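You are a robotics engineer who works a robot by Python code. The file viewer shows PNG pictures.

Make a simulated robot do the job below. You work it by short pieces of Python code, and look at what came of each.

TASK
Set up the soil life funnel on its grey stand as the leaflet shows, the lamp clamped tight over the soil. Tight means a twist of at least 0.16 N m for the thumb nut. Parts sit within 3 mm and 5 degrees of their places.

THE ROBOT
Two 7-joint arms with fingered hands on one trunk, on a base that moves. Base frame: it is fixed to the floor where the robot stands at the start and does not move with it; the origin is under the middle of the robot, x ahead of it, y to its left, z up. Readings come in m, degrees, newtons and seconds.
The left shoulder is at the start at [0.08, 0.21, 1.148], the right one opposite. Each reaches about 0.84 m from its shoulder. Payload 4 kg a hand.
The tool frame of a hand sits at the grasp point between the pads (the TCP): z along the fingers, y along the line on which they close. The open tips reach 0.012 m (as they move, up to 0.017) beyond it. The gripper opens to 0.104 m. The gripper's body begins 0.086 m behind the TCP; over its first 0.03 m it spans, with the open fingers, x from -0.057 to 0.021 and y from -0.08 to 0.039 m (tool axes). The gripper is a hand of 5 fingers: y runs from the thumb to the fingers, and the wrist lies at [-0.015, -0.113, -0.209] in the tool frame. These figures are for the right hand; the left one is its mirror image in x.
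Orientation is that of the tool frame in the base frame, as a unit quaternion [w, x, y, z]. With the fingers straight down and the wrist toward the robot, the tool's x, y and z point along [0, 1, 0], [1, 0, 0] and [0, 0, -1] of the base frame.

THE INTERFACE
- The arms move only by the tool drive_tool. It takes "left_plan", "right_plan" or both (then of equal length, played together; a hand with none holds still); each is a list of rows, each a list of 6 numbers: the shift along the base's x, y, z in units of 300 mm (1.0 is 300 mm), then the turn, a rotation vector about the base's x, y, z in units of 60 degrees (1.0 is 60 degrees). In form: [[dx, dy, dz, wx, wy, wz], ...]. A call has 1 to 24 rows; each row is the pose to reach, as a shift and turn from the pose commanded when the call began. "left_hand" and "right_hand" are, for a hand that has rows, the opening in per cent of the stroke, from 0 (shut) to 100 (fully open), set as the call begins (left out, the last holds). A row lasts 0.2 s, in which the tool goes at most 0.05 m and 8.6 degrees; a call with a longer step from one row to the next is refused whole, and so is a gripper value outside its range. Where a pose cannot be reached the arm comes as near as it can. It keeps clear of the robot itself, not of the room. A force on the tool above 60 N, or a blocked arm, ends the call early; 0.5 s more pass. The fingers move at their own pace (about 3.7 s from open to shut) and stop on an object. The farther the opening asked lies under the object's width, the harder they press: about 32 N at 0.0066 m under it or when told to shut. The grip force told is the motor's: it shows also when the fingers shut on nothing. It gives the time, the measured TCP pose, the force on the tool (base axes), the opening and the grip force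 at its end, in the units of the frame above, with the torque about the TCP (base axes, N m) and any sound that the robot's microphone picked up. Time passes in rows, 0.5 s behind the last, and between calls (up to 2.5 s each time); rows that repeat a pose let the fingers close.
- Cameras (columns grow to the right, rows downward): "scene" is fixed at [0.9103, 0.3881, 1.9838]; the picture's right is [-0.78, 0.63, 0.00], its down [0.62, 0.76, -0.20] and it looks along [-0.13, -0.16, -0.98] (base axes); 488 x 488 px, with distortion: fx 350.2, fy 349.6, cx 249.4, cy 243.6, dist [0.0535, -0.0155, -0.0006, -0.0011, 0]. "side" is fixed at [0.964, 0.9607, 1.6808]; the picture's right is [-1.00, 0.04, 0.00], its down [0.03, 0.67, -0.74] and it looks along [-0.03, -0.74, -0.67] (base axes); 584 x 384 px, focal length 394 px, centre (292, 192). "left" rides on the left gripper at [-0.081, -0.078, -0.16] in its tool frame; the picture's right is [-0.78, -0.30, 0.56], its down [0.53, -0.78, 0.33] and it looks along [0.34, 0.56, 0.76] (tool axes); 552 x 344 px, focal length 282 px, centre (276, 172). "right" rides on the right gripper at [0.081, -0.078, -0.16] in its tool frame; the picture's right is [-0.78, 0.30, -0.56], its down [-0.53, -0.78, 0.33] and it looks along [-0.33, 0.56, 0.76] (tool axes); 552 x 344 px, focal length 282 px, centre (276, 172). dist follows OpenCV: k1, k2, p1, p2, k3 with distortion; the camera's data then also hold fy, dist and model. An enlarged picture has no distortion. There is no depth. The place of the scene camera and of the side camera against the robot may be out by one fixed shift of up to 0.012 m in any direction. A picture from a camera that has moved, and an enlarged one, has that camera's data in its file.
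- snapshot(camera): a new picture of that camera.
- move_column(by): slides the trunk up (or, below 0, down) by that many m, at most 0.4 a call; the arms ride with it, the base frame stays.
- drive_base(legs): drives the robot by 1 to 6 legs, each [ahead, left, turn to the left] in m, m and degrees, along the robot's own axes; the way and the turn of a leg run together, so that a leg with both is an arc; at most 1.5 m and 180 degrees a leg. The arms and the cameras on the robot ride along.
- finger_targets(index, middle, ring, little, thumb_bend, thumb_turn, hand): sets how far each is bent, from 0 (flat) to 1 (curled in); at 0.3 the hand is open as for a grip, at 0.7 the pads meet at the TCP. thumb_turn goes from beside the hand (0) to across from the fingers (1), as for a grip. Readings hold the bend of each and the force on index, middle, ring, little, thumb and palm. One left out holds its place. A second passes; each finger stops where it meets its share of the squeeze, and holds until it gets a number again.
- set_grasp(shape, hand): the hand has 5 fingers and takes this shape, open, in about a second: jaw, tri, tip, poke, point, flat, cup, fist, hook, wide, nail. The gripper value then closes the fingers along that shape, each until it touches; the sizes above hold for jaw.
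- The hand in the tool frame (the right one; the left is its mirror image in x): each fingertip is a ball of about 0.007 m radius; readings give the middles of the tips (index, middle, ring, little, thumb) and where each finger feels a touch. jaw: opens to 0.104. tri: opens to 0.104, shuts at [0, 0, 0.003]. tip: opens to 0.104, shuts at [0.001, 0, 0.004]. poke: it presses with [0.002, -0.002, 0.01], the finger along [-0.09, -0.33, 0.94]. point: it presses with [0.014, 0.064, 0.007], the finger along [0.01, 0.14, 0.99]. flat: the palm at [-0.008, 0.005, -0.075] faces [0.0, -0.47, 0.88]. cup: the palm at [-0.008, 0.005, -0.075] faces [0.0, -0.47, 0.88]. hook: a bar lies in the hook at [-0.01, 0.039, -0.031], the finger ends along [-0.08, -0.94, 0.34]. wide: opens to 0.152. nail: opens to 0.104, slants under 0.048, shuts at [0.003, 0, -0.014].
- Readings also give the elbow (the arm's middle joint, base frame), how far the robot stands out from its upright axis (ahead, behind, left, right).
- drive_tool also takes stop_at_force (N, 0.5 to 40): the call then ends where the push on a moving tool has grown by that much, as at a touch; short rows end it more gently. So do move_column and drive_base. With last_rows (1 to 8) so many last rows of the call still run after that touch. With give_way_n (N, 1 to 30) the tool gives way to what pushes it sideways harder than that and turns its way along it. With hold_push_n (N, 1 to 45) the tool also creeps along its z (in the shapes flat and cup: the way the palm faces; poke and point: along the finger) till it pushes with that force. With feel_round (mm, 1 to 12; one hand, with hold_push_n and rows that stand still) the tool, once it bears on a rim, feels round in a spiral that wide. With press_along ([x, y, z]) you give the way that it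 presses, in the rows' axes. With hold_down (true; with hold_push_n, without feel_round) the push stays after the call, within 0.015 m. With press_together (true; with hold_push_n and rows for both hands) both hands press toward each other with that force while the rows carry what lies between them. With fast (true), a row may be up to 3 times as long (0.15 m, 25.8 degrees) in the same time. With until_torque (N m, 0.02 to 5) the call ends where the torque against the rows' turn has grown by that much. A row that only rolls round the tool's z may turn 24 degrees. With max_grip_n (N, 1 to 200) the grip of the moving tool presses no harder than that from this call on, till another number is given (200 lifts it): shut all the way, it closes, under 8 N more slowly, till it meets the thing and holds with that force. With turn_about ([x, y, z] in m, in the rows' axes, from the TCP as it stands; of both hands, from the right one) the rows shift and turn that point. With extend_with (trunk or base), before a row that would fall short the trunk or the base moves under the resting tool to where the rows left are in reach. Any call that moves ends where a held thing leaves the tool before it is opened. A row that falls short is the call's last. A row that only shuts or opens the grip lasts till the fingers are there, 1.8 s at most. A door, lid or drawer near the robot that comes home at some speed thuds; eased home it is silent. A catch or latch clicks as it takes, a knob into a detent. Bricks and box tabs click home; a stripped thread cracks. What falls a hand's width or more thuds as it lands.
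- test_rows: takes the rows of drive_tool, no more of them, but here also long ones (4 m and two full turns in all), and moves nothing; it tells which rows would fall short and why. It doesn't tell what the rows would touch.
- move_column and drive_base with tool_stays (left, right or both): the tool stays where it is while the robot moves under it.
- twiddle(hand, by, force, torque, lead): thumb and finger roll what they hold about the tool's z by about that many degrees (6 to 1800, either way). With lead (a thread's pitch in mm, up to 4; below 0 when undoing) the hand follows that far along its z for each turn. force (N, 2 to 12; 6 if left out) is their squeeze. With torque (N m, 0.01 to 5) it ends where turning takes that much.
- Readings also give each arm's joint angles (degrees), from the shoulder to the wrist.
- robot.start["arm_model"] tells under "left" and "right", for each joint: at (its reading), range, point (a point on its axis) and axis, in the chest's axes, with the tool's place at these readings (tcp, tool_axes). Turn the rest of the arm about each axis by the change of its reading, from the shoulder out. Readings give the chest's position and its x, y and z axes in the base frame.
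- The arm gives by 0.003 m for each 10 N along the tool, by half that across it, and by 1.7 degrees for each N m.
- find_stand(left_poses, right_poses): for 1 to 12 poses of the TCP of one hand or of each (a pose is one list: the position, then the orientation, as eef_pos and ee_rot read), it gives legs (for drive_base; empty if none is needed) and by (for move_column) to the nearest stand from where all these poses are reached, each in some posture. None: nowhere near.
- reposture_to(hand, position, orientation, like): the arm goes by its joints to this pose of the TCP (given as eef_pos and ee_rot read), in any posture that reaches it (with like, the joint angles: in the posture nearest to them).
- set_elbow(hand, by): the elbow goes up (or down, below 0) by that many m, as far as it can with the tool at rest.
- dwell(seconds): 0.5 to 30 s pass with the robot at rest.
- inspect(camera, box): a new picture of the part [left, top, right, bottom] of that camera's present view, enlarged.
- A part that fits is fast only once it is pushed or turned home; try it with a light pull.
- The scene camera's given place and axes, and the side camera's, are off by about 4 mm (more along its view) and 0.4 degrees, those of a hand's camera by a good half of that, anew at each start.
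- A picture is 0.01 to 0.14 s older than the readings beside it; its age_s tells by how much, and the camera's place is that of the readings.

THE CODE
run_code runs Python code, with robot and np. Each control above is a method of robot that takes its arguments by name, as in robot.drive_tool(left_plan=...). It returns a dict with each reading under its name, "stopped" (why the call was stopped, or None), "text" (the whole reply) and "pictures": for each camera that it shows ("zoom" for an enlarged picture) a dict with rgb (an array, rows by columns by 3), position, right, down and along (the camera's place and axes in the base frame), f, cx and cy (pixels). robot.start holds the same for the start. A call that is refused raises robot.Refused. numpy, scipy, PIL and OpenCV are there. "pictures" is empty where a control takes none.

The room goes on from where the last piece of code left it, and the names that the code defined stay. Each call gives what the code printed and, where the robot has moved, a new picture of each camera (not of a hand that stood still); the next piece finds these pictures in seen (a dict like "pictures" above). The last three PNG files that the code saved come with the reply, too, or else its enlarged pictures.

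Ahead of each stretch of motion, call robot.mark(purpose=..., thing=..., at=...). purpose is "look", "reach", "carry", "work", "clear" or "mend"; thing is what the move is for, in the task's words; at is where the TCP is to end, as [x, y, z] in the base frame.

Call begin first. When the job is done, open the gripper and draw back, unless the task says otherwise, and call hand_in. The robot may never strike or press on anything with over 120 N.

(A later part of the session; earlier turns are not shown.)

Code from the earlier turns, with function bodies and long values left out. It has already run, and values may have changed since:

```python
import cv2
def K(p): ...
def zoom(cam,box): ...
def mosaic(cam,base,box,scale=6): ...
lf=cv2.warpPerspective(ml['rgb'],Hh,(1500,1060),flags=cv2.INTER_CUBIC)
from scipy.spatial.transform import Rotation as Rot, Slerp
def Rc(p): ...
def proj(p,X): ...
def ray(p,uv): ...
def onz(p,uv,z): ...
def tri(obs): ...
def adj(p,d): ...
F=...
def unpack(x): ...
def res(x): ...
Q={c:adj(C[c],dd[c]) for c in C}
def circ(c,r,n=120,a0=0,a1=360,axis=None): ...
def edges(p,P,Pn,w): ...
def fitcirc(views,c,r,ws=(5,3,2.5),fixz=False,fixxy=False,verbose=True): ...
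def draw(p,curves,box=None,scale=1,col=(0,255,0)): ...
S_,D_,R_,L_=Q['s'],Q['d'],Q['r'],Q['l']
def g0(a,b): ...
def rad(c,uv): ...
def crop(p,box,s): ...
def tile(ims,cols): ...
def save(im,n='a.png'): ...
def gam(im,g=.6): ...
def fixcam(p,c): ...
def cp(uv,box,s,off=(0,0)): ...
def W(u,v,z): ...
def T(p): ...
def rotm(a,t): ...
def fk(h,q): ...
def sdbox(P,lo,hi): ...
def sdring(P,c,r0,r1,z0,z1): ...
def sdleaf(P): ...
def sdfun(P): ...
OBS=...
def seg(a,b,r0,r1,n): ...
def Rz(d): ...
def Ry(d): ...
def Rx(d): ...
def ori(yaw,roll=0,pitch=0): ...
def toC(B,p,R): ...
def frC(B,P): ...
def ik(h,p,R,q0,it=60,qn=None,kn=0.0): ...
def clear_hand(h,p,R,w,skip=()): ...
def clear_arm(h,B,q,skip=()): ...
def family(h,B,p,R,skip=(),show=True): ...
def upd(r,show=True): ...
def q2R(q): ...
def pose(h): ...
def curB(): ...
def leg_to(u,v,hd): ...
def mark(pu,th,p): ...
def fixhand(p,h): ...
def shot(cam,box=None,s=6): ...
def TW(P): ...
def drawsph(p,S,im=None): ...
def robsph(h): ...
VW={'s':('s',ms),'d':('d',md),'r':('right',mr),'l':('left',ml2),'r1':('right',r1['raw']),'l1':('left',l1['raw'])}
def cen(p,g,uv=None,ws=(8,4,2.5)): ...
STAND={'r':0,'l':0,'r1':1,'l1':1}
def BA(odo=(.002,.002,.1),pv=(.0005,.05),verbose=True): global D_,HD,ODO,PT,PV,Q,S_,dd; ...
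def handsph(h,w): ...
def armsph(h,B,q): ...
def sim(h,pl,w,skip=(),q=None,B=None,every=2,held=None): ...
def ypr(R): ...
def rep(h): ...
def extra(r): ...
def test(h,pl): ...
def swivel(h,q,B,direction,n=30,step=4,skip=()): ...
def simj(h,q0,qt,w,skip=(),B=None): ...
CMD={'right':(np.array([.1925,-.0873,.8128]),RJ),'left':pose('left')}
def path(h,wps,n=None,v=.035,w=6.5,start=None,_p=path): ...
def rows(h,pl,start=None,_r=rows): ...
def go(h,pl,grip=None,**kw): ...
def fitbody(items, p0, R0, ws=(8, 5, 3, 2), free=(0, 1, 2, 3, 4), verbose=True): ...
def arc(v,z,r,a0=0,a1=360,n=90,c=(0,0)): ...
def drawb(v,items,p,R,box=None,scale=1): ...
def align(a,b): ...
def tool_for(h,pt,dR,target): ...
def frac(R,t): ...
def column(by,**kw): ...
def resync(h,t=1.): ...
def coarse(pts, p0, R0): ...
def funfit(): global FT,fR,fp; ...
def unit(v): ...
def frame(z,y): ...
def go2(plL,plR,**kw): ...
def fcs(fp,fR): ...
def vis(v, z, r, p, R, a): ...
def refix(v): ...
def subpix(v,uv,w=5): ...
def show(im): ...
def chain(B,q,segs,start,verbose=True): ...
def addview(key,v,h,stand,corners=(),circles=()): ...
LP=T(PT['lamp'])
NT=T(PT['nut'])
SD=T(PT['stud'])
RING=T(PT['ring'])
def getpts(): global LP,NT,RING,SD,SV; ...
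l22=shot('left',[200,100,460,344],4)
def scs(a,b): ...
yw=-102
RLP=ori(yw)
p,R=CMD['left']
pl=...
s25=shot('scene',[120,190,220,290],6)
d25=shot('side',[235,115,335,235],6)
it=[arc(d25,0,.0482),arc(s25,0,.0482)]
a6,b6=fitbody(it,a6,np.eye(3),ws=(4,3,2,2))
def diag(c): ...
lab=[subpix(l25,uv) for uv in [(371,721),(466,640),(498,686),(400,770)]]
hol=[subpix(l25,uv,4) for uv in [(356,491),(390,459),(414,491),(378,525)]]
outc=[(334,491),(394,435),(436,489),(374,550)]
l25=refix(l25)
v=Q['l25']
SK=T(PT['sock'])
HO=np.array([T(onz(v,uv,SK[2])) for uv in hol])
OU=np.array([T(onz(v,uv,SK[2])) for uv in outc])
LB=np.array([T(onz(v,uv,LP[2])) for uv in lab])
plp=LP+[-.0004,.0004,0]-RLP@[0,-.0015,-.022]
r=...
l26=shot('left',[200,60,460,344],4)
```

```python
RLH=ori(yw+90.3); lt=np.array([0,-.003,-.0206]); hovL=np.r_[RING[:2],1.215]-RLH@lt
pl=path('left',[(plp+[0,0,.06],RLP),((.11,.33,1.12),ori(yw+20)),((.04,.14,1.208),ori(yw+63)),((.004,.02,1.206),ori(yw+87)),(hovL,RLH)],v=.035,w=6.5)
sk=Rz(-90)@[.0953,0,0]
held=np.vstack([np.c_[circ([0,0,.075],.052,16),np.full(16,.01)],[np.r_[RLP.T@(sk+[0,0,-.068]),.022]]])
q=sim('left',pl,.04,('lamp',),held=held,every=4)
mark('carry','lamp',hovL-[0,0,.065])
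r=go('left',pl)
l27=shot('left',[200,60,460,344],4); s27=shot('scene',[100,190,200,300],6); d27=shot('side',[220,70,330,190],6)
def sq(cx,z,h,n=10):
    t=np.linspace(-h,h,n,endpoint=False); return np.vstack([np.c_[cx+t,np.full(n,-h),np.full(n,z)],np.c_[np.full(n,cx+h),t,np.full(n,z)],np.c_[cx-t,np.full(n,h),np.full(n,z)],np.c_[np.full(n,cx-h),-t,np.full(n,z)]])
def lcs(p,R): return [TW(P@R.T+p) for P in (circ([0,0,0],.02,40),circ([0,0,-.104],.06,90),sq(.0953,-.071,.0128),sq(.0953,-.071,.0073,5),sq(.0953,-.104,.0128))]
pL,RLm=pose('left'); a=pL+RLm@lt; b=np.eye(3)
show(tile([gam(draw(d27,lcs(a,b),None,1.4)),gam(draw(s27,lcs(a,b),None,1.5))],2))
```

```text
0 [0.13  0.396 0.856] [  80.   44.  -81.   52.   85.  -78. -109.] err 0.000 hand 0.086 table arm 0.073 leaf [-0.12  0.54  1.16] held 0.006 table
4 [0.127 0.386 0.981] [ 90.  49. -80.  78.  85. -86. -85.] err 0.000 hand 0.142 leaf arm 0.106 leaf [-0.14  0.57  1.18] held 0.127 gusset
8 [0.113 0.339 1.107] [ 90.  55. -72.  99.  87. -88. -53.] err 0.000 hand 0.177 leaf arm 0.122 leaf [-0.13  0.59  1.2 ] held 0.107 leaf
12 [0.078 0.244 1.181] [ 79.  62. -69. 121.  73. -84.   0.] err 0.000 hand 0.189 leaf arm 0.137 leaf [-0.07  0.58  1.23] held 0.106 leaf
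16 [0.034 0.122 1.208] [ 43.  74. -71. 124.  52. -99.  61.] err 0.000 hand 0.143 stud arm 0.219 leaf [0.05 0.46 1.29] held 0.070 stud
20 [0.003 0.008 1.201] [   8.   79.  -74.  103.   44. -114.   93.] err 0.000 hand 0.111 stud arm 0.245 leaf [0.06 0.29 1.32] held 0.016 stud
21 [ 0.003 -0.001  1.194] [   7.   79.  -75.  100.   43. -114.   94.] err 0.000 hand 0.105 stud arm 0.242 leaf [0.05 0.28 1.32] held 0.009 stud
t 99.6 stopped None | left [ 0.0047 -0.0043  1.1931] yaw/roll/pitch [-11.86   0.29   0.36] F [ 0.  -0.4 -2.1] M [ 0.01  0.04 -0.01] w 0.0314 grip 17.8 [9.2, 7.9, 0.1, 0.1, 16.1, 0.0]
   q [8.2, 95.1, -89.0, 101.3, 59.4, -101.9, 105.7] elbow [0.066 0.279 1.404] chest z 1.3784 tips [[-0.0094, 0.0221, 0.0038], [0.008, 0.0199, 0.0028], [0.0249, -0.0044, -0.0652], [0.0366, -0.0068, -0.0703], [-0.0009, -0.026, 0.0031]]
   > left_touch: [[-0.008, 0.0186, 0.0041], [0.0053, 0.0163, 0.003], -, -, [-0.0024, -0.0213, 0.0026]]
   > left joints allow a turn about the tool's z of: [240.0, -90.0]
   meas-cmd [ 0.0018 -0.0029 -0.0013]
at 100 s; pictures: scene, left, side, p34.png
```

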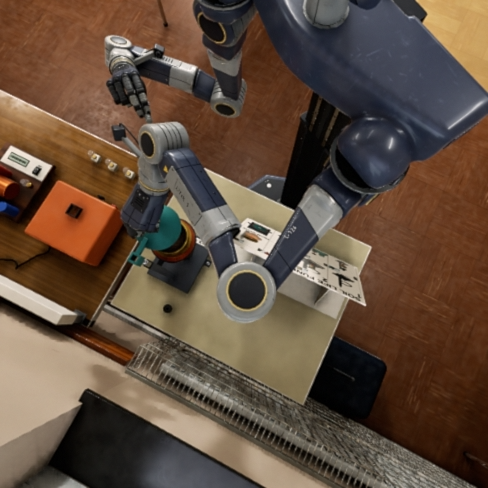

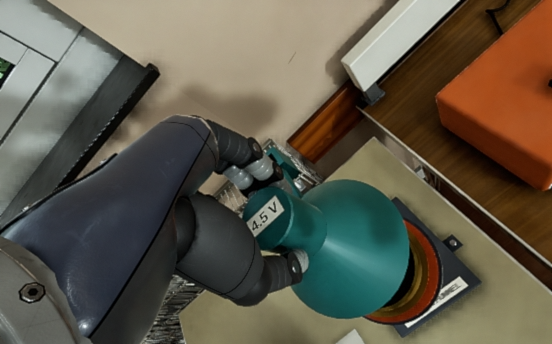

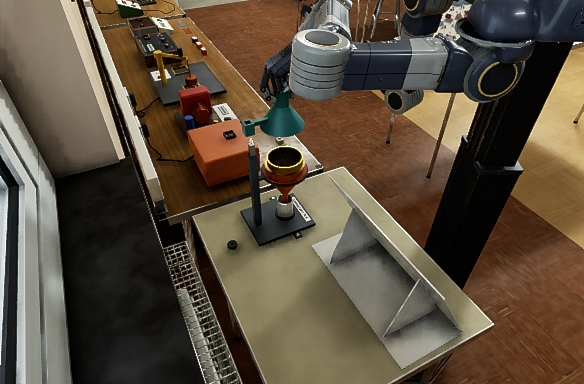

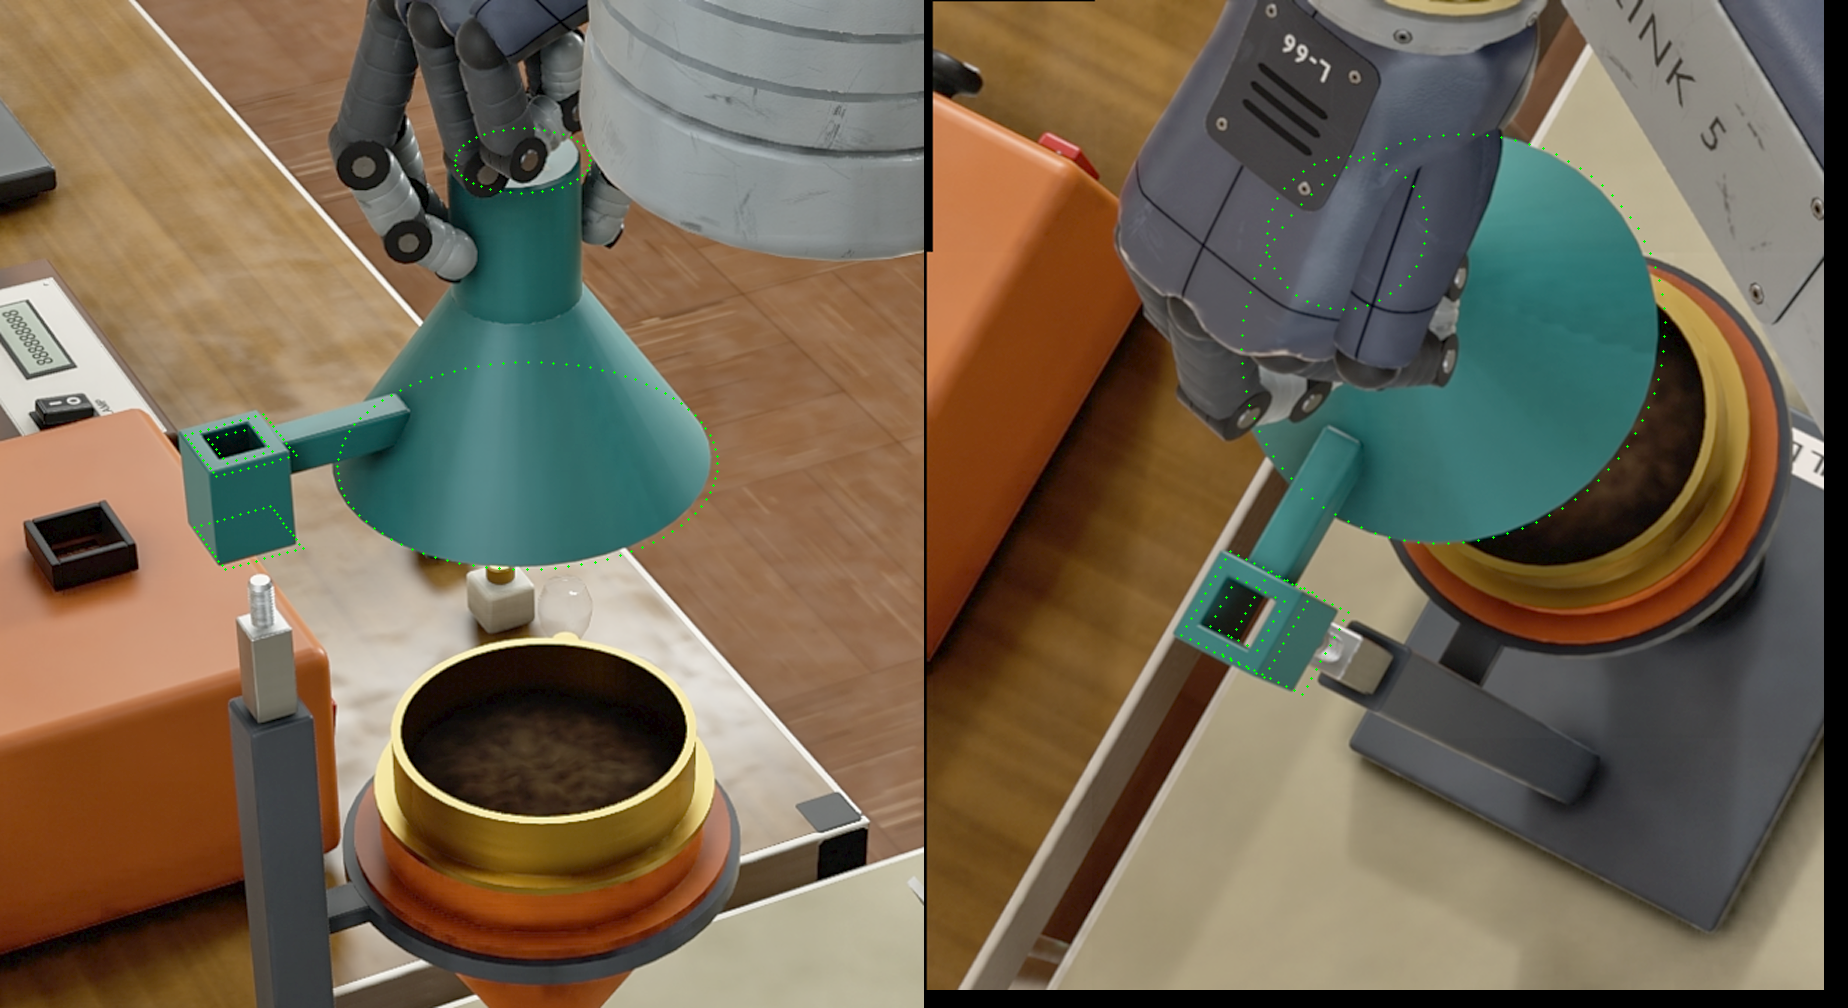

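```python
def line(v,p,q,n=16):
    t=np.linspace(.12,.88,n)[:,None]; p=np.array(p,float);q=np.array(q,float); P=p*(1-t)+q*t; return (v,P,P+(q-p)*.01)
def sqe(v,cx,z,h,sides):
    c={'x+':((cx+h,-h,z),(cx+h,h,z)),'x-':((cx-h,-h,z),(cx-h,h,z)),'y+':((cx-h,h,z),(cx+h,h,z)),'y-':((cx-h,-h,z),(cx+h,-h,z))}
    return [line(v,*c[s]) for s in sides]
ALL=['x+','x-','y+','y-']; CX=.0953; HS=.0128
def lampitems(d,s,inner=True):
    it=[arc(d,-.104,.06,-20,150,60),arc(s,-.104,.06,15,170,60)]
    it+=sqe(d,CX,-.071,HS,['x+','y-','y+'])+sqe(d,CX,-.104,HS,['x+','y+'])+sqe(s,CX,-.071,HS,['x+','y-'])+sqe(s,CX,-.104,HS,['y+'])
    it+=[line(d,(CX+HS,-HS,-.071),(CX+HS,-HS,-.104)),line(d,(CX-HS,HS,-.085),(CX-HS,HS,-.104)),line(s,(CX+HS,HS,-.071),(CX+HS,HS,-.104)),line(s,(CX-HS,HS,-.071),(CX-HS,HS,-.104))]
    if inner: it+=sqe(d,CX,-.071,.0073,ALL)+sqe(s,CX,-.071,.0073,['x+','x-','y-'])
    return it
it=lampitems(d27,s27)
a,b=fitbody(it,a+[.001,-.002,0],np.eye(3),ws=(4,3,2,2),free=range(6))
def lampinfo(a,b): print('socket bottom',a+b@[CX,0,-.104],'top',a+b@[CX,0,-.071],'rot',np.degrees(Rot.from_matrix(b).as_rotvec()).round(2))
lampinfo(a,b)
TH=.0068
itT=sqe(D_,0,0,TH,['x+'])+sqe(S_,0,0,TH,['x+','x-','y+'])+[line(D_,(TH,-TH,0),(TH,-TH,-.03)),line(D_,(-TH,TH,0),(-TH,TH,-.03)),line(S_,(TH,TH,0),(TH,TH,-.03)),line(S_,(-TH,TH,0),(-TH,TH,-.03))]+sqe(D_,0,-.032,TH,['y+'])+sqe(S_,0,-.032,TH,['y+'])
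tp,tR=fitbody(itT,[.095,-.001,1.0784],np.eye(3),ws=(3,2,2),free=(0,1,2)); 
show(tile([drawb(d27,it,a,b,[100,240,530,540],2.2),drawb(s27,it,a,b,[130,80,520,490],2),drawb(D_,itT,tp,tR,[360,70,500,210],5),drawb(S_,itT,tp,tR,[220,580,360,720],5)],2))
```

```text
pos [ 0.0024 -0.0056  1.214 ] axis [-0.0016 -0.0003  1.    ] res [(60, 0.27), (60, 0.24), (16, 0.25), (16, 0.23), (16, 0.14), (16, 0.01), (16, 0.27), (16, 0.59), (16, 0.46), (16, 0.13), (16, 0.01), (16, 0.5), (16, 0.52), (16, 0.52), (16, 0.75), (16, 0.0), (16, 0.01), (16, 0.48), (16, 0.53), (16, 0.22), (16, 0.05)]
socket bottom [ 0.0979 -0.0062  1.1102] top [ 0.0978 -0.0063  1.1432] rot [ 0.02 -0.09 -0.42]
pos [ 0.0952 -0.0006  1.0793] axis [0. 0. 1.] res [(16, 0.26), (16, 0.03), (16, 1.22), (16, 0.23), (16, 0.01), (16, 0.25), (16, 0.22), (16, 1.15), (16, 0.03), (16, 0.02)]
at 100 s; pictures: p35.png
```

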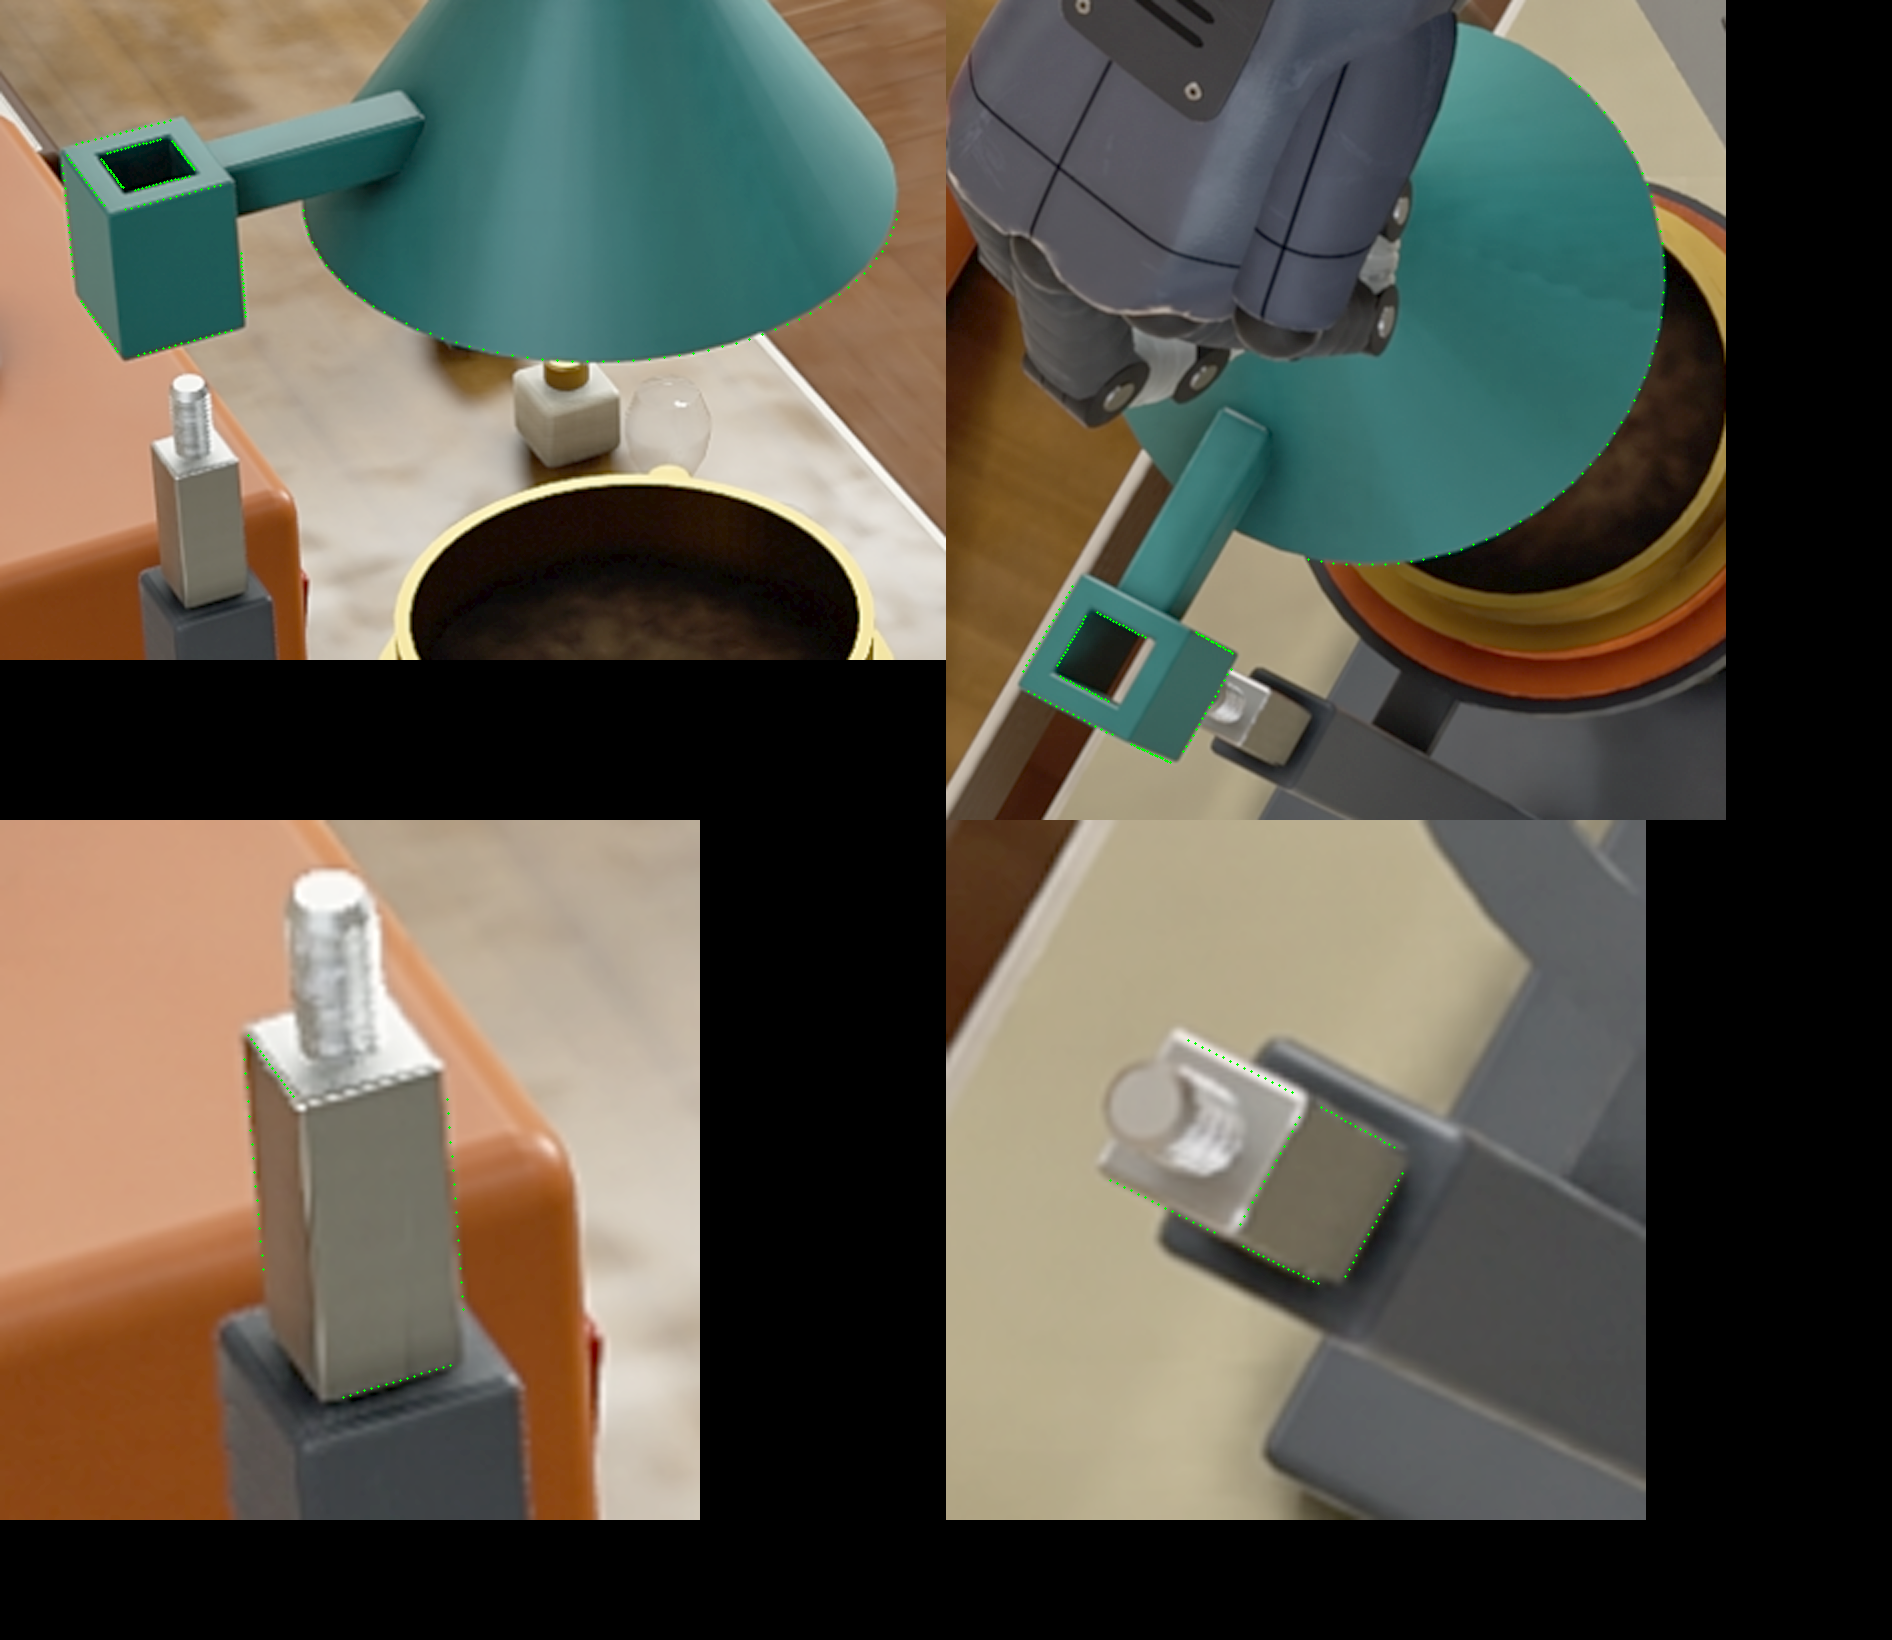

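```python
TEN=np.array([.0950,-.0009,1.079])
sb=a+b@[CX,0,-.104]; dR=np.eye(3)
wp=[tool_for('left',sb,dR,[TEN[0],TEN[1],z]) for z in (1.101,1.083)]
mark('carry','lamp',wp[-1][0]-[0,0,.036])
r=go('left',path('left',wp,v=.005),stop_at_force=3)
def lampfit(a,b,inner=False,sh=True):
    s=shot('scene',[110,200,192,290],6); d=shot('side',[230,100,325,180],6)
    it=lampitems(d,s,inner); a,b=fitbody(it,a,b,ws=(5,3,2,2),free=range(6),verbose=False); lampinfo(a,b)
    if sh: show(tile([drawb(d,it,a,b,None,1.7),drawb(s,it,a,b,None,1.7)],2))
    return a,b
a,b=lampfit(a+np.r_[TEN[:2],1.083]-sb,b)
```

```text
t 102.1 stopped None | left [0.0004 0.0036 1.1672] yaw/roll/pitch [-11.45   0.13   0.34] F [-0.2  0.1 -2.7] M [-0.02  0.02  0.02] w 0.0309 grip 18.4 [9.1, 6.4, 0.1, 0.0, 15.4, 0.1]
   q [8.5, 92.1, -91.9, 103.0, 56.4, -101.0, 108.5] elbow [0.066 0.283 1.392] chest z 1.3782 tips [[-0.0094, 0.0221, 0.0038], [0.0087, 0.0201, 0.0046], [0.0249, -0.0044, -0.0652], [0.0366, -0.0068, -0.0703], [0.0004, -0.0259, 0.0027]]
   > left_touch: [[-0.0078, 0.0187, 0.0038], [0.007, 0.0161, 0.0043], -, -, [-0.0008, -0.0212, 0.0032]]
   > left joints allow a turn about the tool's z of: [240.0, -90.0]
   meas-cmd [ 0.0004 -0.0004 -0.    ]
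socket bottom [ 0.0933 -0.      1.0831] top [0.0934 0.0001 1.1161] rot [-0.3   0.27 -0.26]
at 102 s; pictures: scene, left, side, p36.png
```

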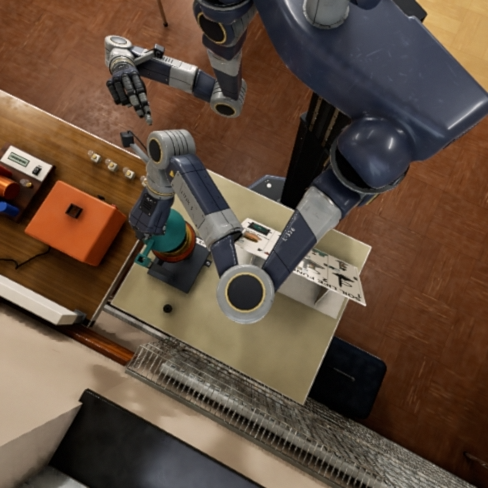

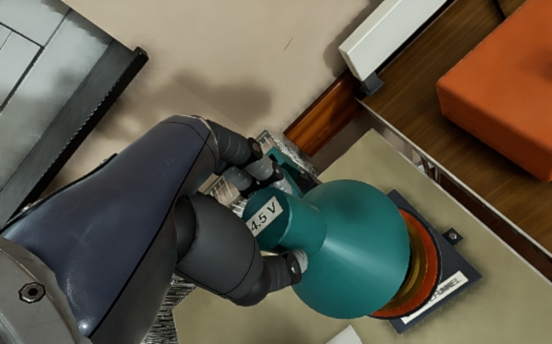

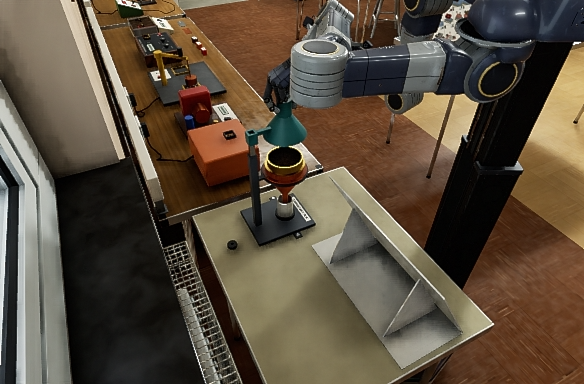

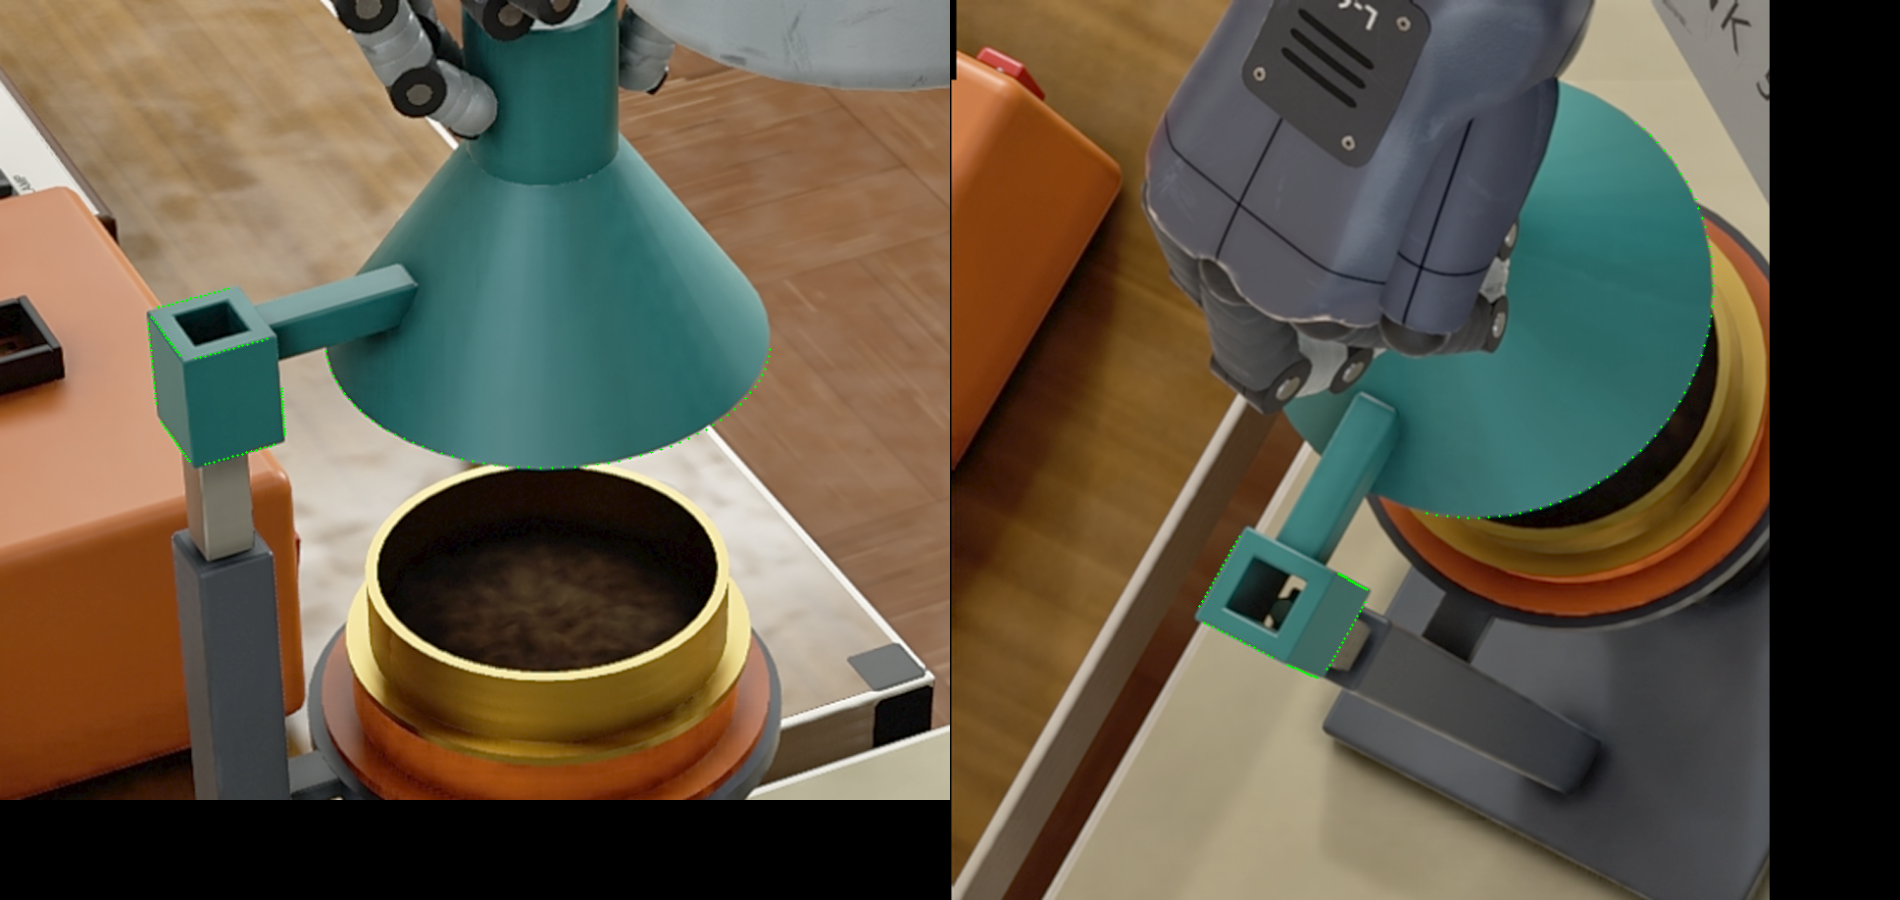

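```python
sb=a+b@[CX,0,-.104]
wp=[tool_for('left',sb,np.eye(3),[TEN[0],TEN[1],1.0812])]
r=go('left',path('left',wp,n=2))
a,b=lampfit(a+np.r_[TEN[:2],1.0812]-sb,b)
```

```text
t 102.7 stopped None | left [0.0037 0.0029 1.165 ] yaw/roll/pitch [-11.38   0.29   0.36] F [ 0.8 -0.6 -2.9] M [-0.03  0.01 -0.02] w 0.0309 grip 17.9 [9.1, 6.6, 0.0, 0.0, 15.4, 0.1]
   q [8.6, 91.8, -92.3, 102.6, 56.0, -100.5, 108.3] elbow [0.064 0.283 1.387] chest z 1.3782 tips [[-0.0094, 0.0221, 0.0038], [0.0087, 0.0201, 0.0046], [0.0249, -0.0044, -0.0652], [0.0366, -0.0068, -0.0703], [0.0004, -0.0259, 0.0027]]
   > left_touch: [[-0.0079, 0.0183, 0.0047], [0.0066, 0.0158, 0.0037], -, -, [-0.0018, -0.0213, 0.0027]]
   > left joints allow a turn about the tool's z of: [240.0, -90.0]
   meas-cmd [ 0.002  -0.0001 -0.0003]
socket bottom [ 0.0953 -0.0012  1.0802] top [ 0.0955 -0.0009  1.1132] rot [-0.59  0.26 -0.28]
at 103 s; pictures: scene, left, side, p37.png
```

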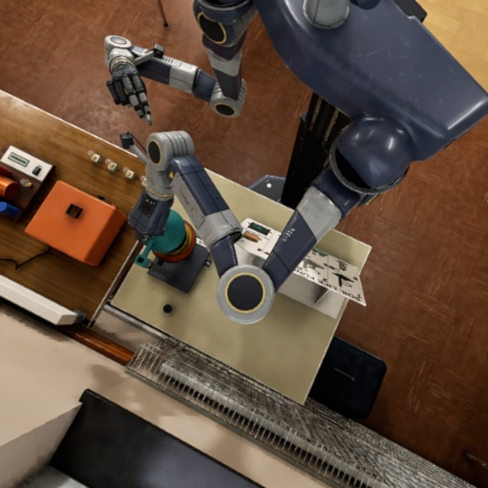

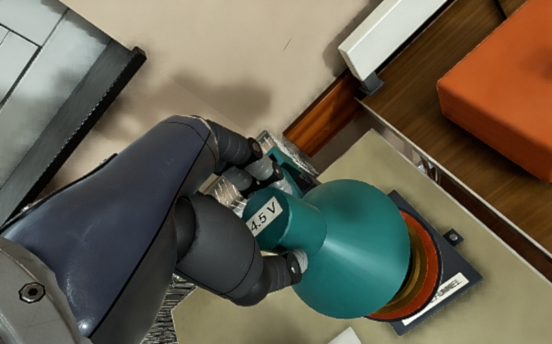

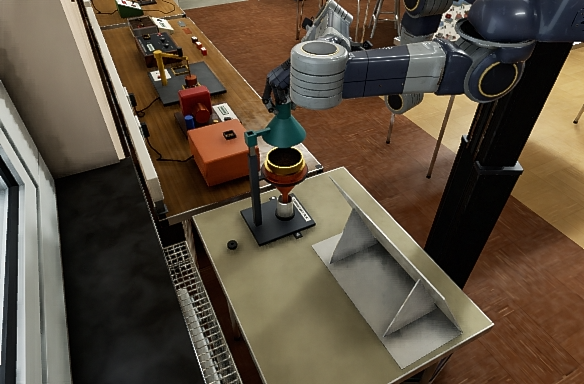

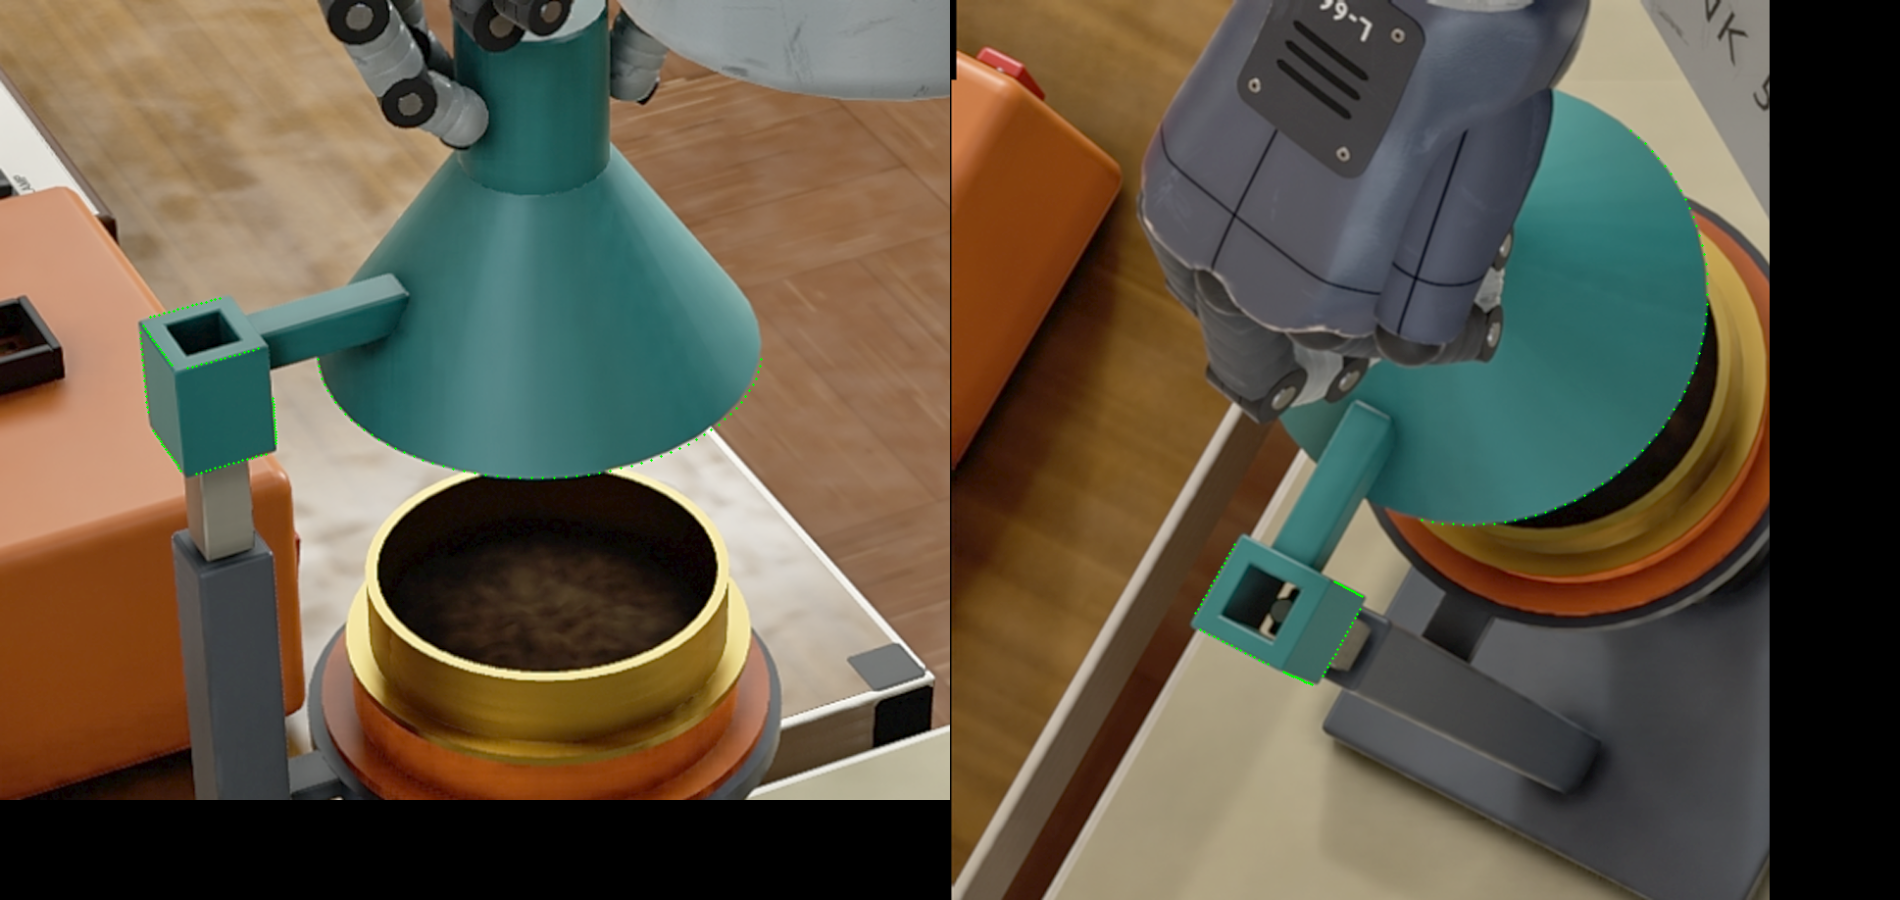

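```python
sb=a+b@[CX,0,-.104]; z0=pose('left')[0][2]
zs=[1.079,1.0775,1.0755,1.073,1.070,1.066,1.062,1.058,1.054,1.051,1.0485,1.0465,1.045]
pl=[tool_for('left',sb,np.eye(3),[TEN[0]+.0001,TEN[1],z]) for z in zs]
mark('carry','lamp',pl[-1][0])
r=go('left',pl,stop_at_force=2.5)
a,b=lampfit(a+[0,0,pose('left')[0][2]-z0],b)
```

```text
t 105.7 stopped None | left [0.003  0.0027 1.1311] yaw/roll/pitch [-11.54   0.2    0.43] F [-1.9 -0.6 -0.7] M [ 0.   -0.02 -0.03] w 0.0309 grip 18.1 [8.5, 6.4, 0.0, 0.0, 16.0, 0.1]
   q [8.4, 88.5, -96.8, 102.2, 52.1, -97.6, 110.5] elbow [0.069 0.282 1.372] chest z 1.3784 tips [[-0.0094, 0.0221, 0.0038], [0.0087, 0.0201, 0.0046], [0.0249, -0.0044, -0.0652], [0.0366, -0.0068, -0.0703], [0.0004, -0.0259, 0.0027]]
   > left_touch: [[-0.0076, 0.0178, 0.0044], [0.0072, 0.0159, 0.0042], -, -, [-0.0013, -0.0205, 0.0034]]
   > left joints allow a turn about the tool's z of: [250.0, -80.0]
   meas-cmd [ 0.0015 -0.0007  0.001 ]
socket bottom [ 0.0956 -0.0007  1.0473] top [ 0.0953 -0.0004  1.0803] rot [-0.54 -0.48 -0.24]
at 106 s; pictures: scene, left, side, p38.png
```

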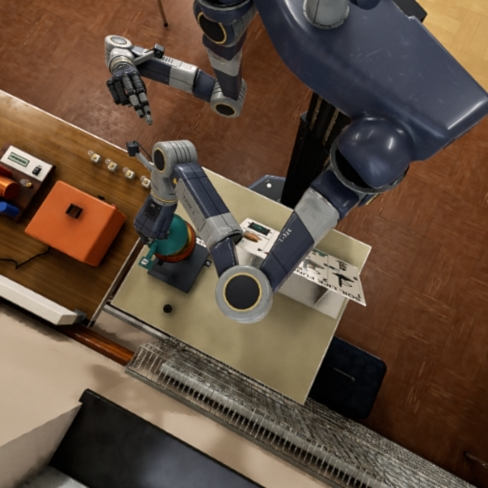

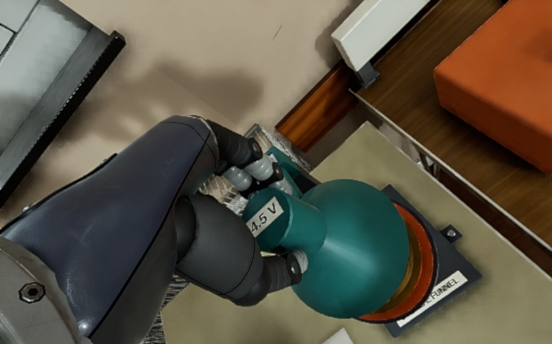

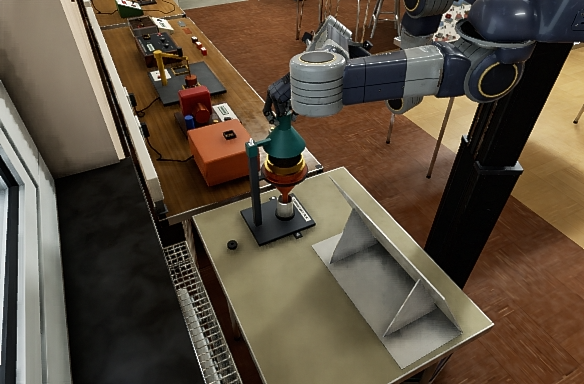

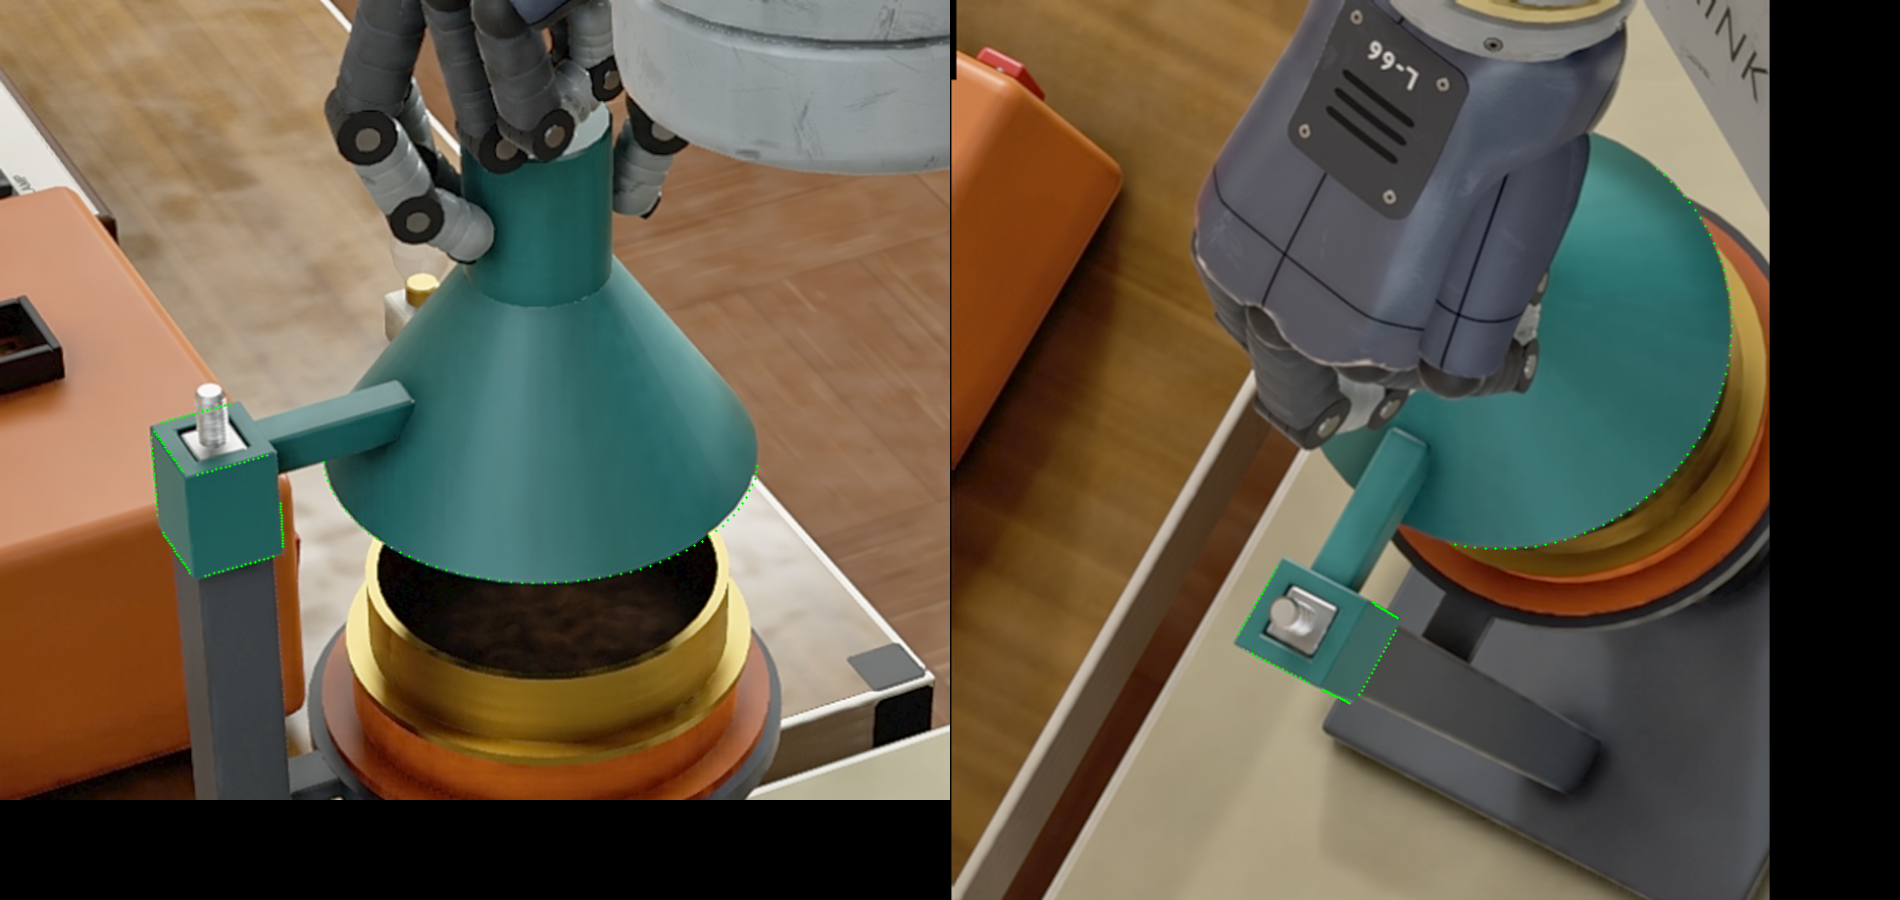

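```python
show(tile([cv2.resize(lf[575:1035,385:740],None,fx=2,fy=2,interpolation=cv2.INTER_CUBIC),gam(crop(l22,[150,0,310,100],5),.5)],2))
OBS['lamp']=lambda P:np.min([sdring(P,(0,0),0,r,1.047,z) for r,z in [(.06,1.06),(.05,1.077),(.04,1.092),(.03,1.107),(.02,1.151)]]+[sdbox(P,[.03,-.014,1.047],[.109,.013,1.081])],axis=0)
RN=ori(-72); pn=np.r_[NT[:2],.776]
p,R=CMD['left']
pl=path('left',[(p+[0,0,.04],R),((.06,.035,1.18),ori(-30)),((.18,.085,1.10),ori(-65)),(pn+[0,.015,.19],RN),(pn+[0,0,.10],RN)])
q=sim('left',pl,.055,every=2)
B3=curB()[:3]+(curB()[3]-.05,)
q=sim('left',path('left',[(pn,RN)],start=(pn+[0,0,.05],RN)),.045,('table',),q=q,B=B3)
RNP=ori(-70)
pl3=path('left',[(pn+[0,.003,.06],RN),((.18,.06,1.05),RN),((.13,.025,1.135),RNP),((.095,0,1.12),RNP),((.095,0,1.094),RNP)],start=(pn,RN))
q=sim('left',pl3,.03,('table','stud'),q=q,B=B3)
```

```text
0 [0.001 0.003 1.142] [  9.  89. -95. 102.  53. -97. 108.] err 0.000 hand 0.006 lamp arm 0.180 lamp [0.06 0.29 1.38] 
2 [0.011 0.009 1.175] [ 14.  93. -91. 104.  56. -95. 100.] err 0.000 hand 0.016 lamp arm 0.207 lamp [0.07 0.31 1.4 ] 
4 [0.061 0.035 1.18 ] [ 28.  93. -90. 106.  57. -80.  79.] err 0.000 hand 0.041 lamp arm 0.209 lamp [0.07 0.39 1.4 ] 
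6 [0.111 0.058 1.164] [ 40.  90. -92. 103.  61. -65.  55.] err 0.000 hand 0.069 stud arm 0.211 lamp [0.06 0.45 1.38] 
8 [0.16  0.079 1.129] [ 46.  86. -95.  93.  71. -51.  25.] err 0.000 hand 0.080 lamp arm 0.218 lamp [0.05 0.48 1.36] 
10 [0.185 0.083 1.08 ] [ 45.  79. -97.  82.  81. -45.  -1.] err 0.000 hand 0.081 lamp arm 0.182 wall2 [0.05 0.47 1.33] 
12 [0.195 0.068 1.013] [ 41.  72. -99.  71.  82. -40. -12.] err 0.000 hand 0.076 lamp arm 0.167 wall2 [0.05 0.45 1.29] 
14 [0.197 0.054 0.946] [ 35.  64. -99.  59.  86. -35. -24.] err 0.000 hand 0.073 lamp arm 0.133 lamp [0.04 0.42 1.25] 
16 [0.197 0.044 0.888] [ 29.  57. -96.  47.  90. -31. -34.] err 0.000 hand 0.050 lamp arm 0.106 lamp [0.03 0.39 1.22] 
17 [0.197 0.043 0.876] [ 27.  56. -94.  44.  92. -30. -37.] err 0.000 hand 0.048 lamp arm 0.103 lamp [0.02 0.38 1.21] 
0 [0.197 0.043 0.817] [ 26.  55. -93.  42.  93. -30. -40.] err 0.000 hand 0.046 ring arm 0.084 leaf [0.02 0.38 1.16] 
2 [0.197 0.043 0.785] [ 21.  51. -88.  33.  98. -29. -50.] err 0.000 hand 0.039 ring arm 0.064 leaf [0.01 0.36 1.14] 
3 [0.197 0.043 0.776] [ 19.  50. -86.  29. 100. -29. -54.] err 0.000 hand 0.039 ring arm 0.058 leaf [0.   0.35 1.14] 
0 [0.197 0.043 0.787] [ 21.  51. -89.  33.  98. -29. -50.] err 0.000 hand 0.040 ring arm 0.065 leaf [0.01 0.36 1.14] 
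2 [0.197 0.046 0.843] [ 29.  58. -96.  48.  90. -31. -33.] err 0.000 hand 0.058 lamp arm 0.101 leaf [0.03 0.39 1.17] 
4 [0.195 0.051 0.907] [ 35.  66. -99.  61.  86. -35. -21.] err 0.000 hand 0.055 lamp arm 0.115 lamp [0.04 0.42 1.21] 
6 [0.19  0.056 0.972] [ 39.  73. -98.  71.  85. -40. -14.] err 0.000 hand 0.066 lamp arm 0.146 lamp [0.05 0.44 1.24] 
8 [0.182 0.06  1.037] [ 41.  80. -95.  78.  87. -46.  -8.] err 0.000 hand 0.063 lamp arm 0.174 wall2 [0.06 0.45 1.28] 
10 [0.164 0.05  1.098] [ 41.  87. -92.  83.  88. -51.  -0.] err 0.000 hand 0.053 lamp arm 0.193 wall2 [0.06 0.45 1.32] 
12 [0.125 0.021 1.135] [ 37.  93. -90.  88.  86. -53.  12.] err 0.000 hand 0.047 lamp arm 0.194 lamp [0.07 0.43 1.35] 
14 [0.095 0.    1.105] [ 33.  91. -94.  91.  79. -50.  21.] err 0.000 hand 0.015 lamp arm 0.151 lamp [0.07 0.41 1.34] 
15 [0.095 0.    1.094] [ 33.  90. -96.  91.  77. -49.  22.] err 0.000 hand 0.004 lamp arm 0.141 lamp [0.07 0.41 1.33]
at 106 s; pictures: p39.png
```

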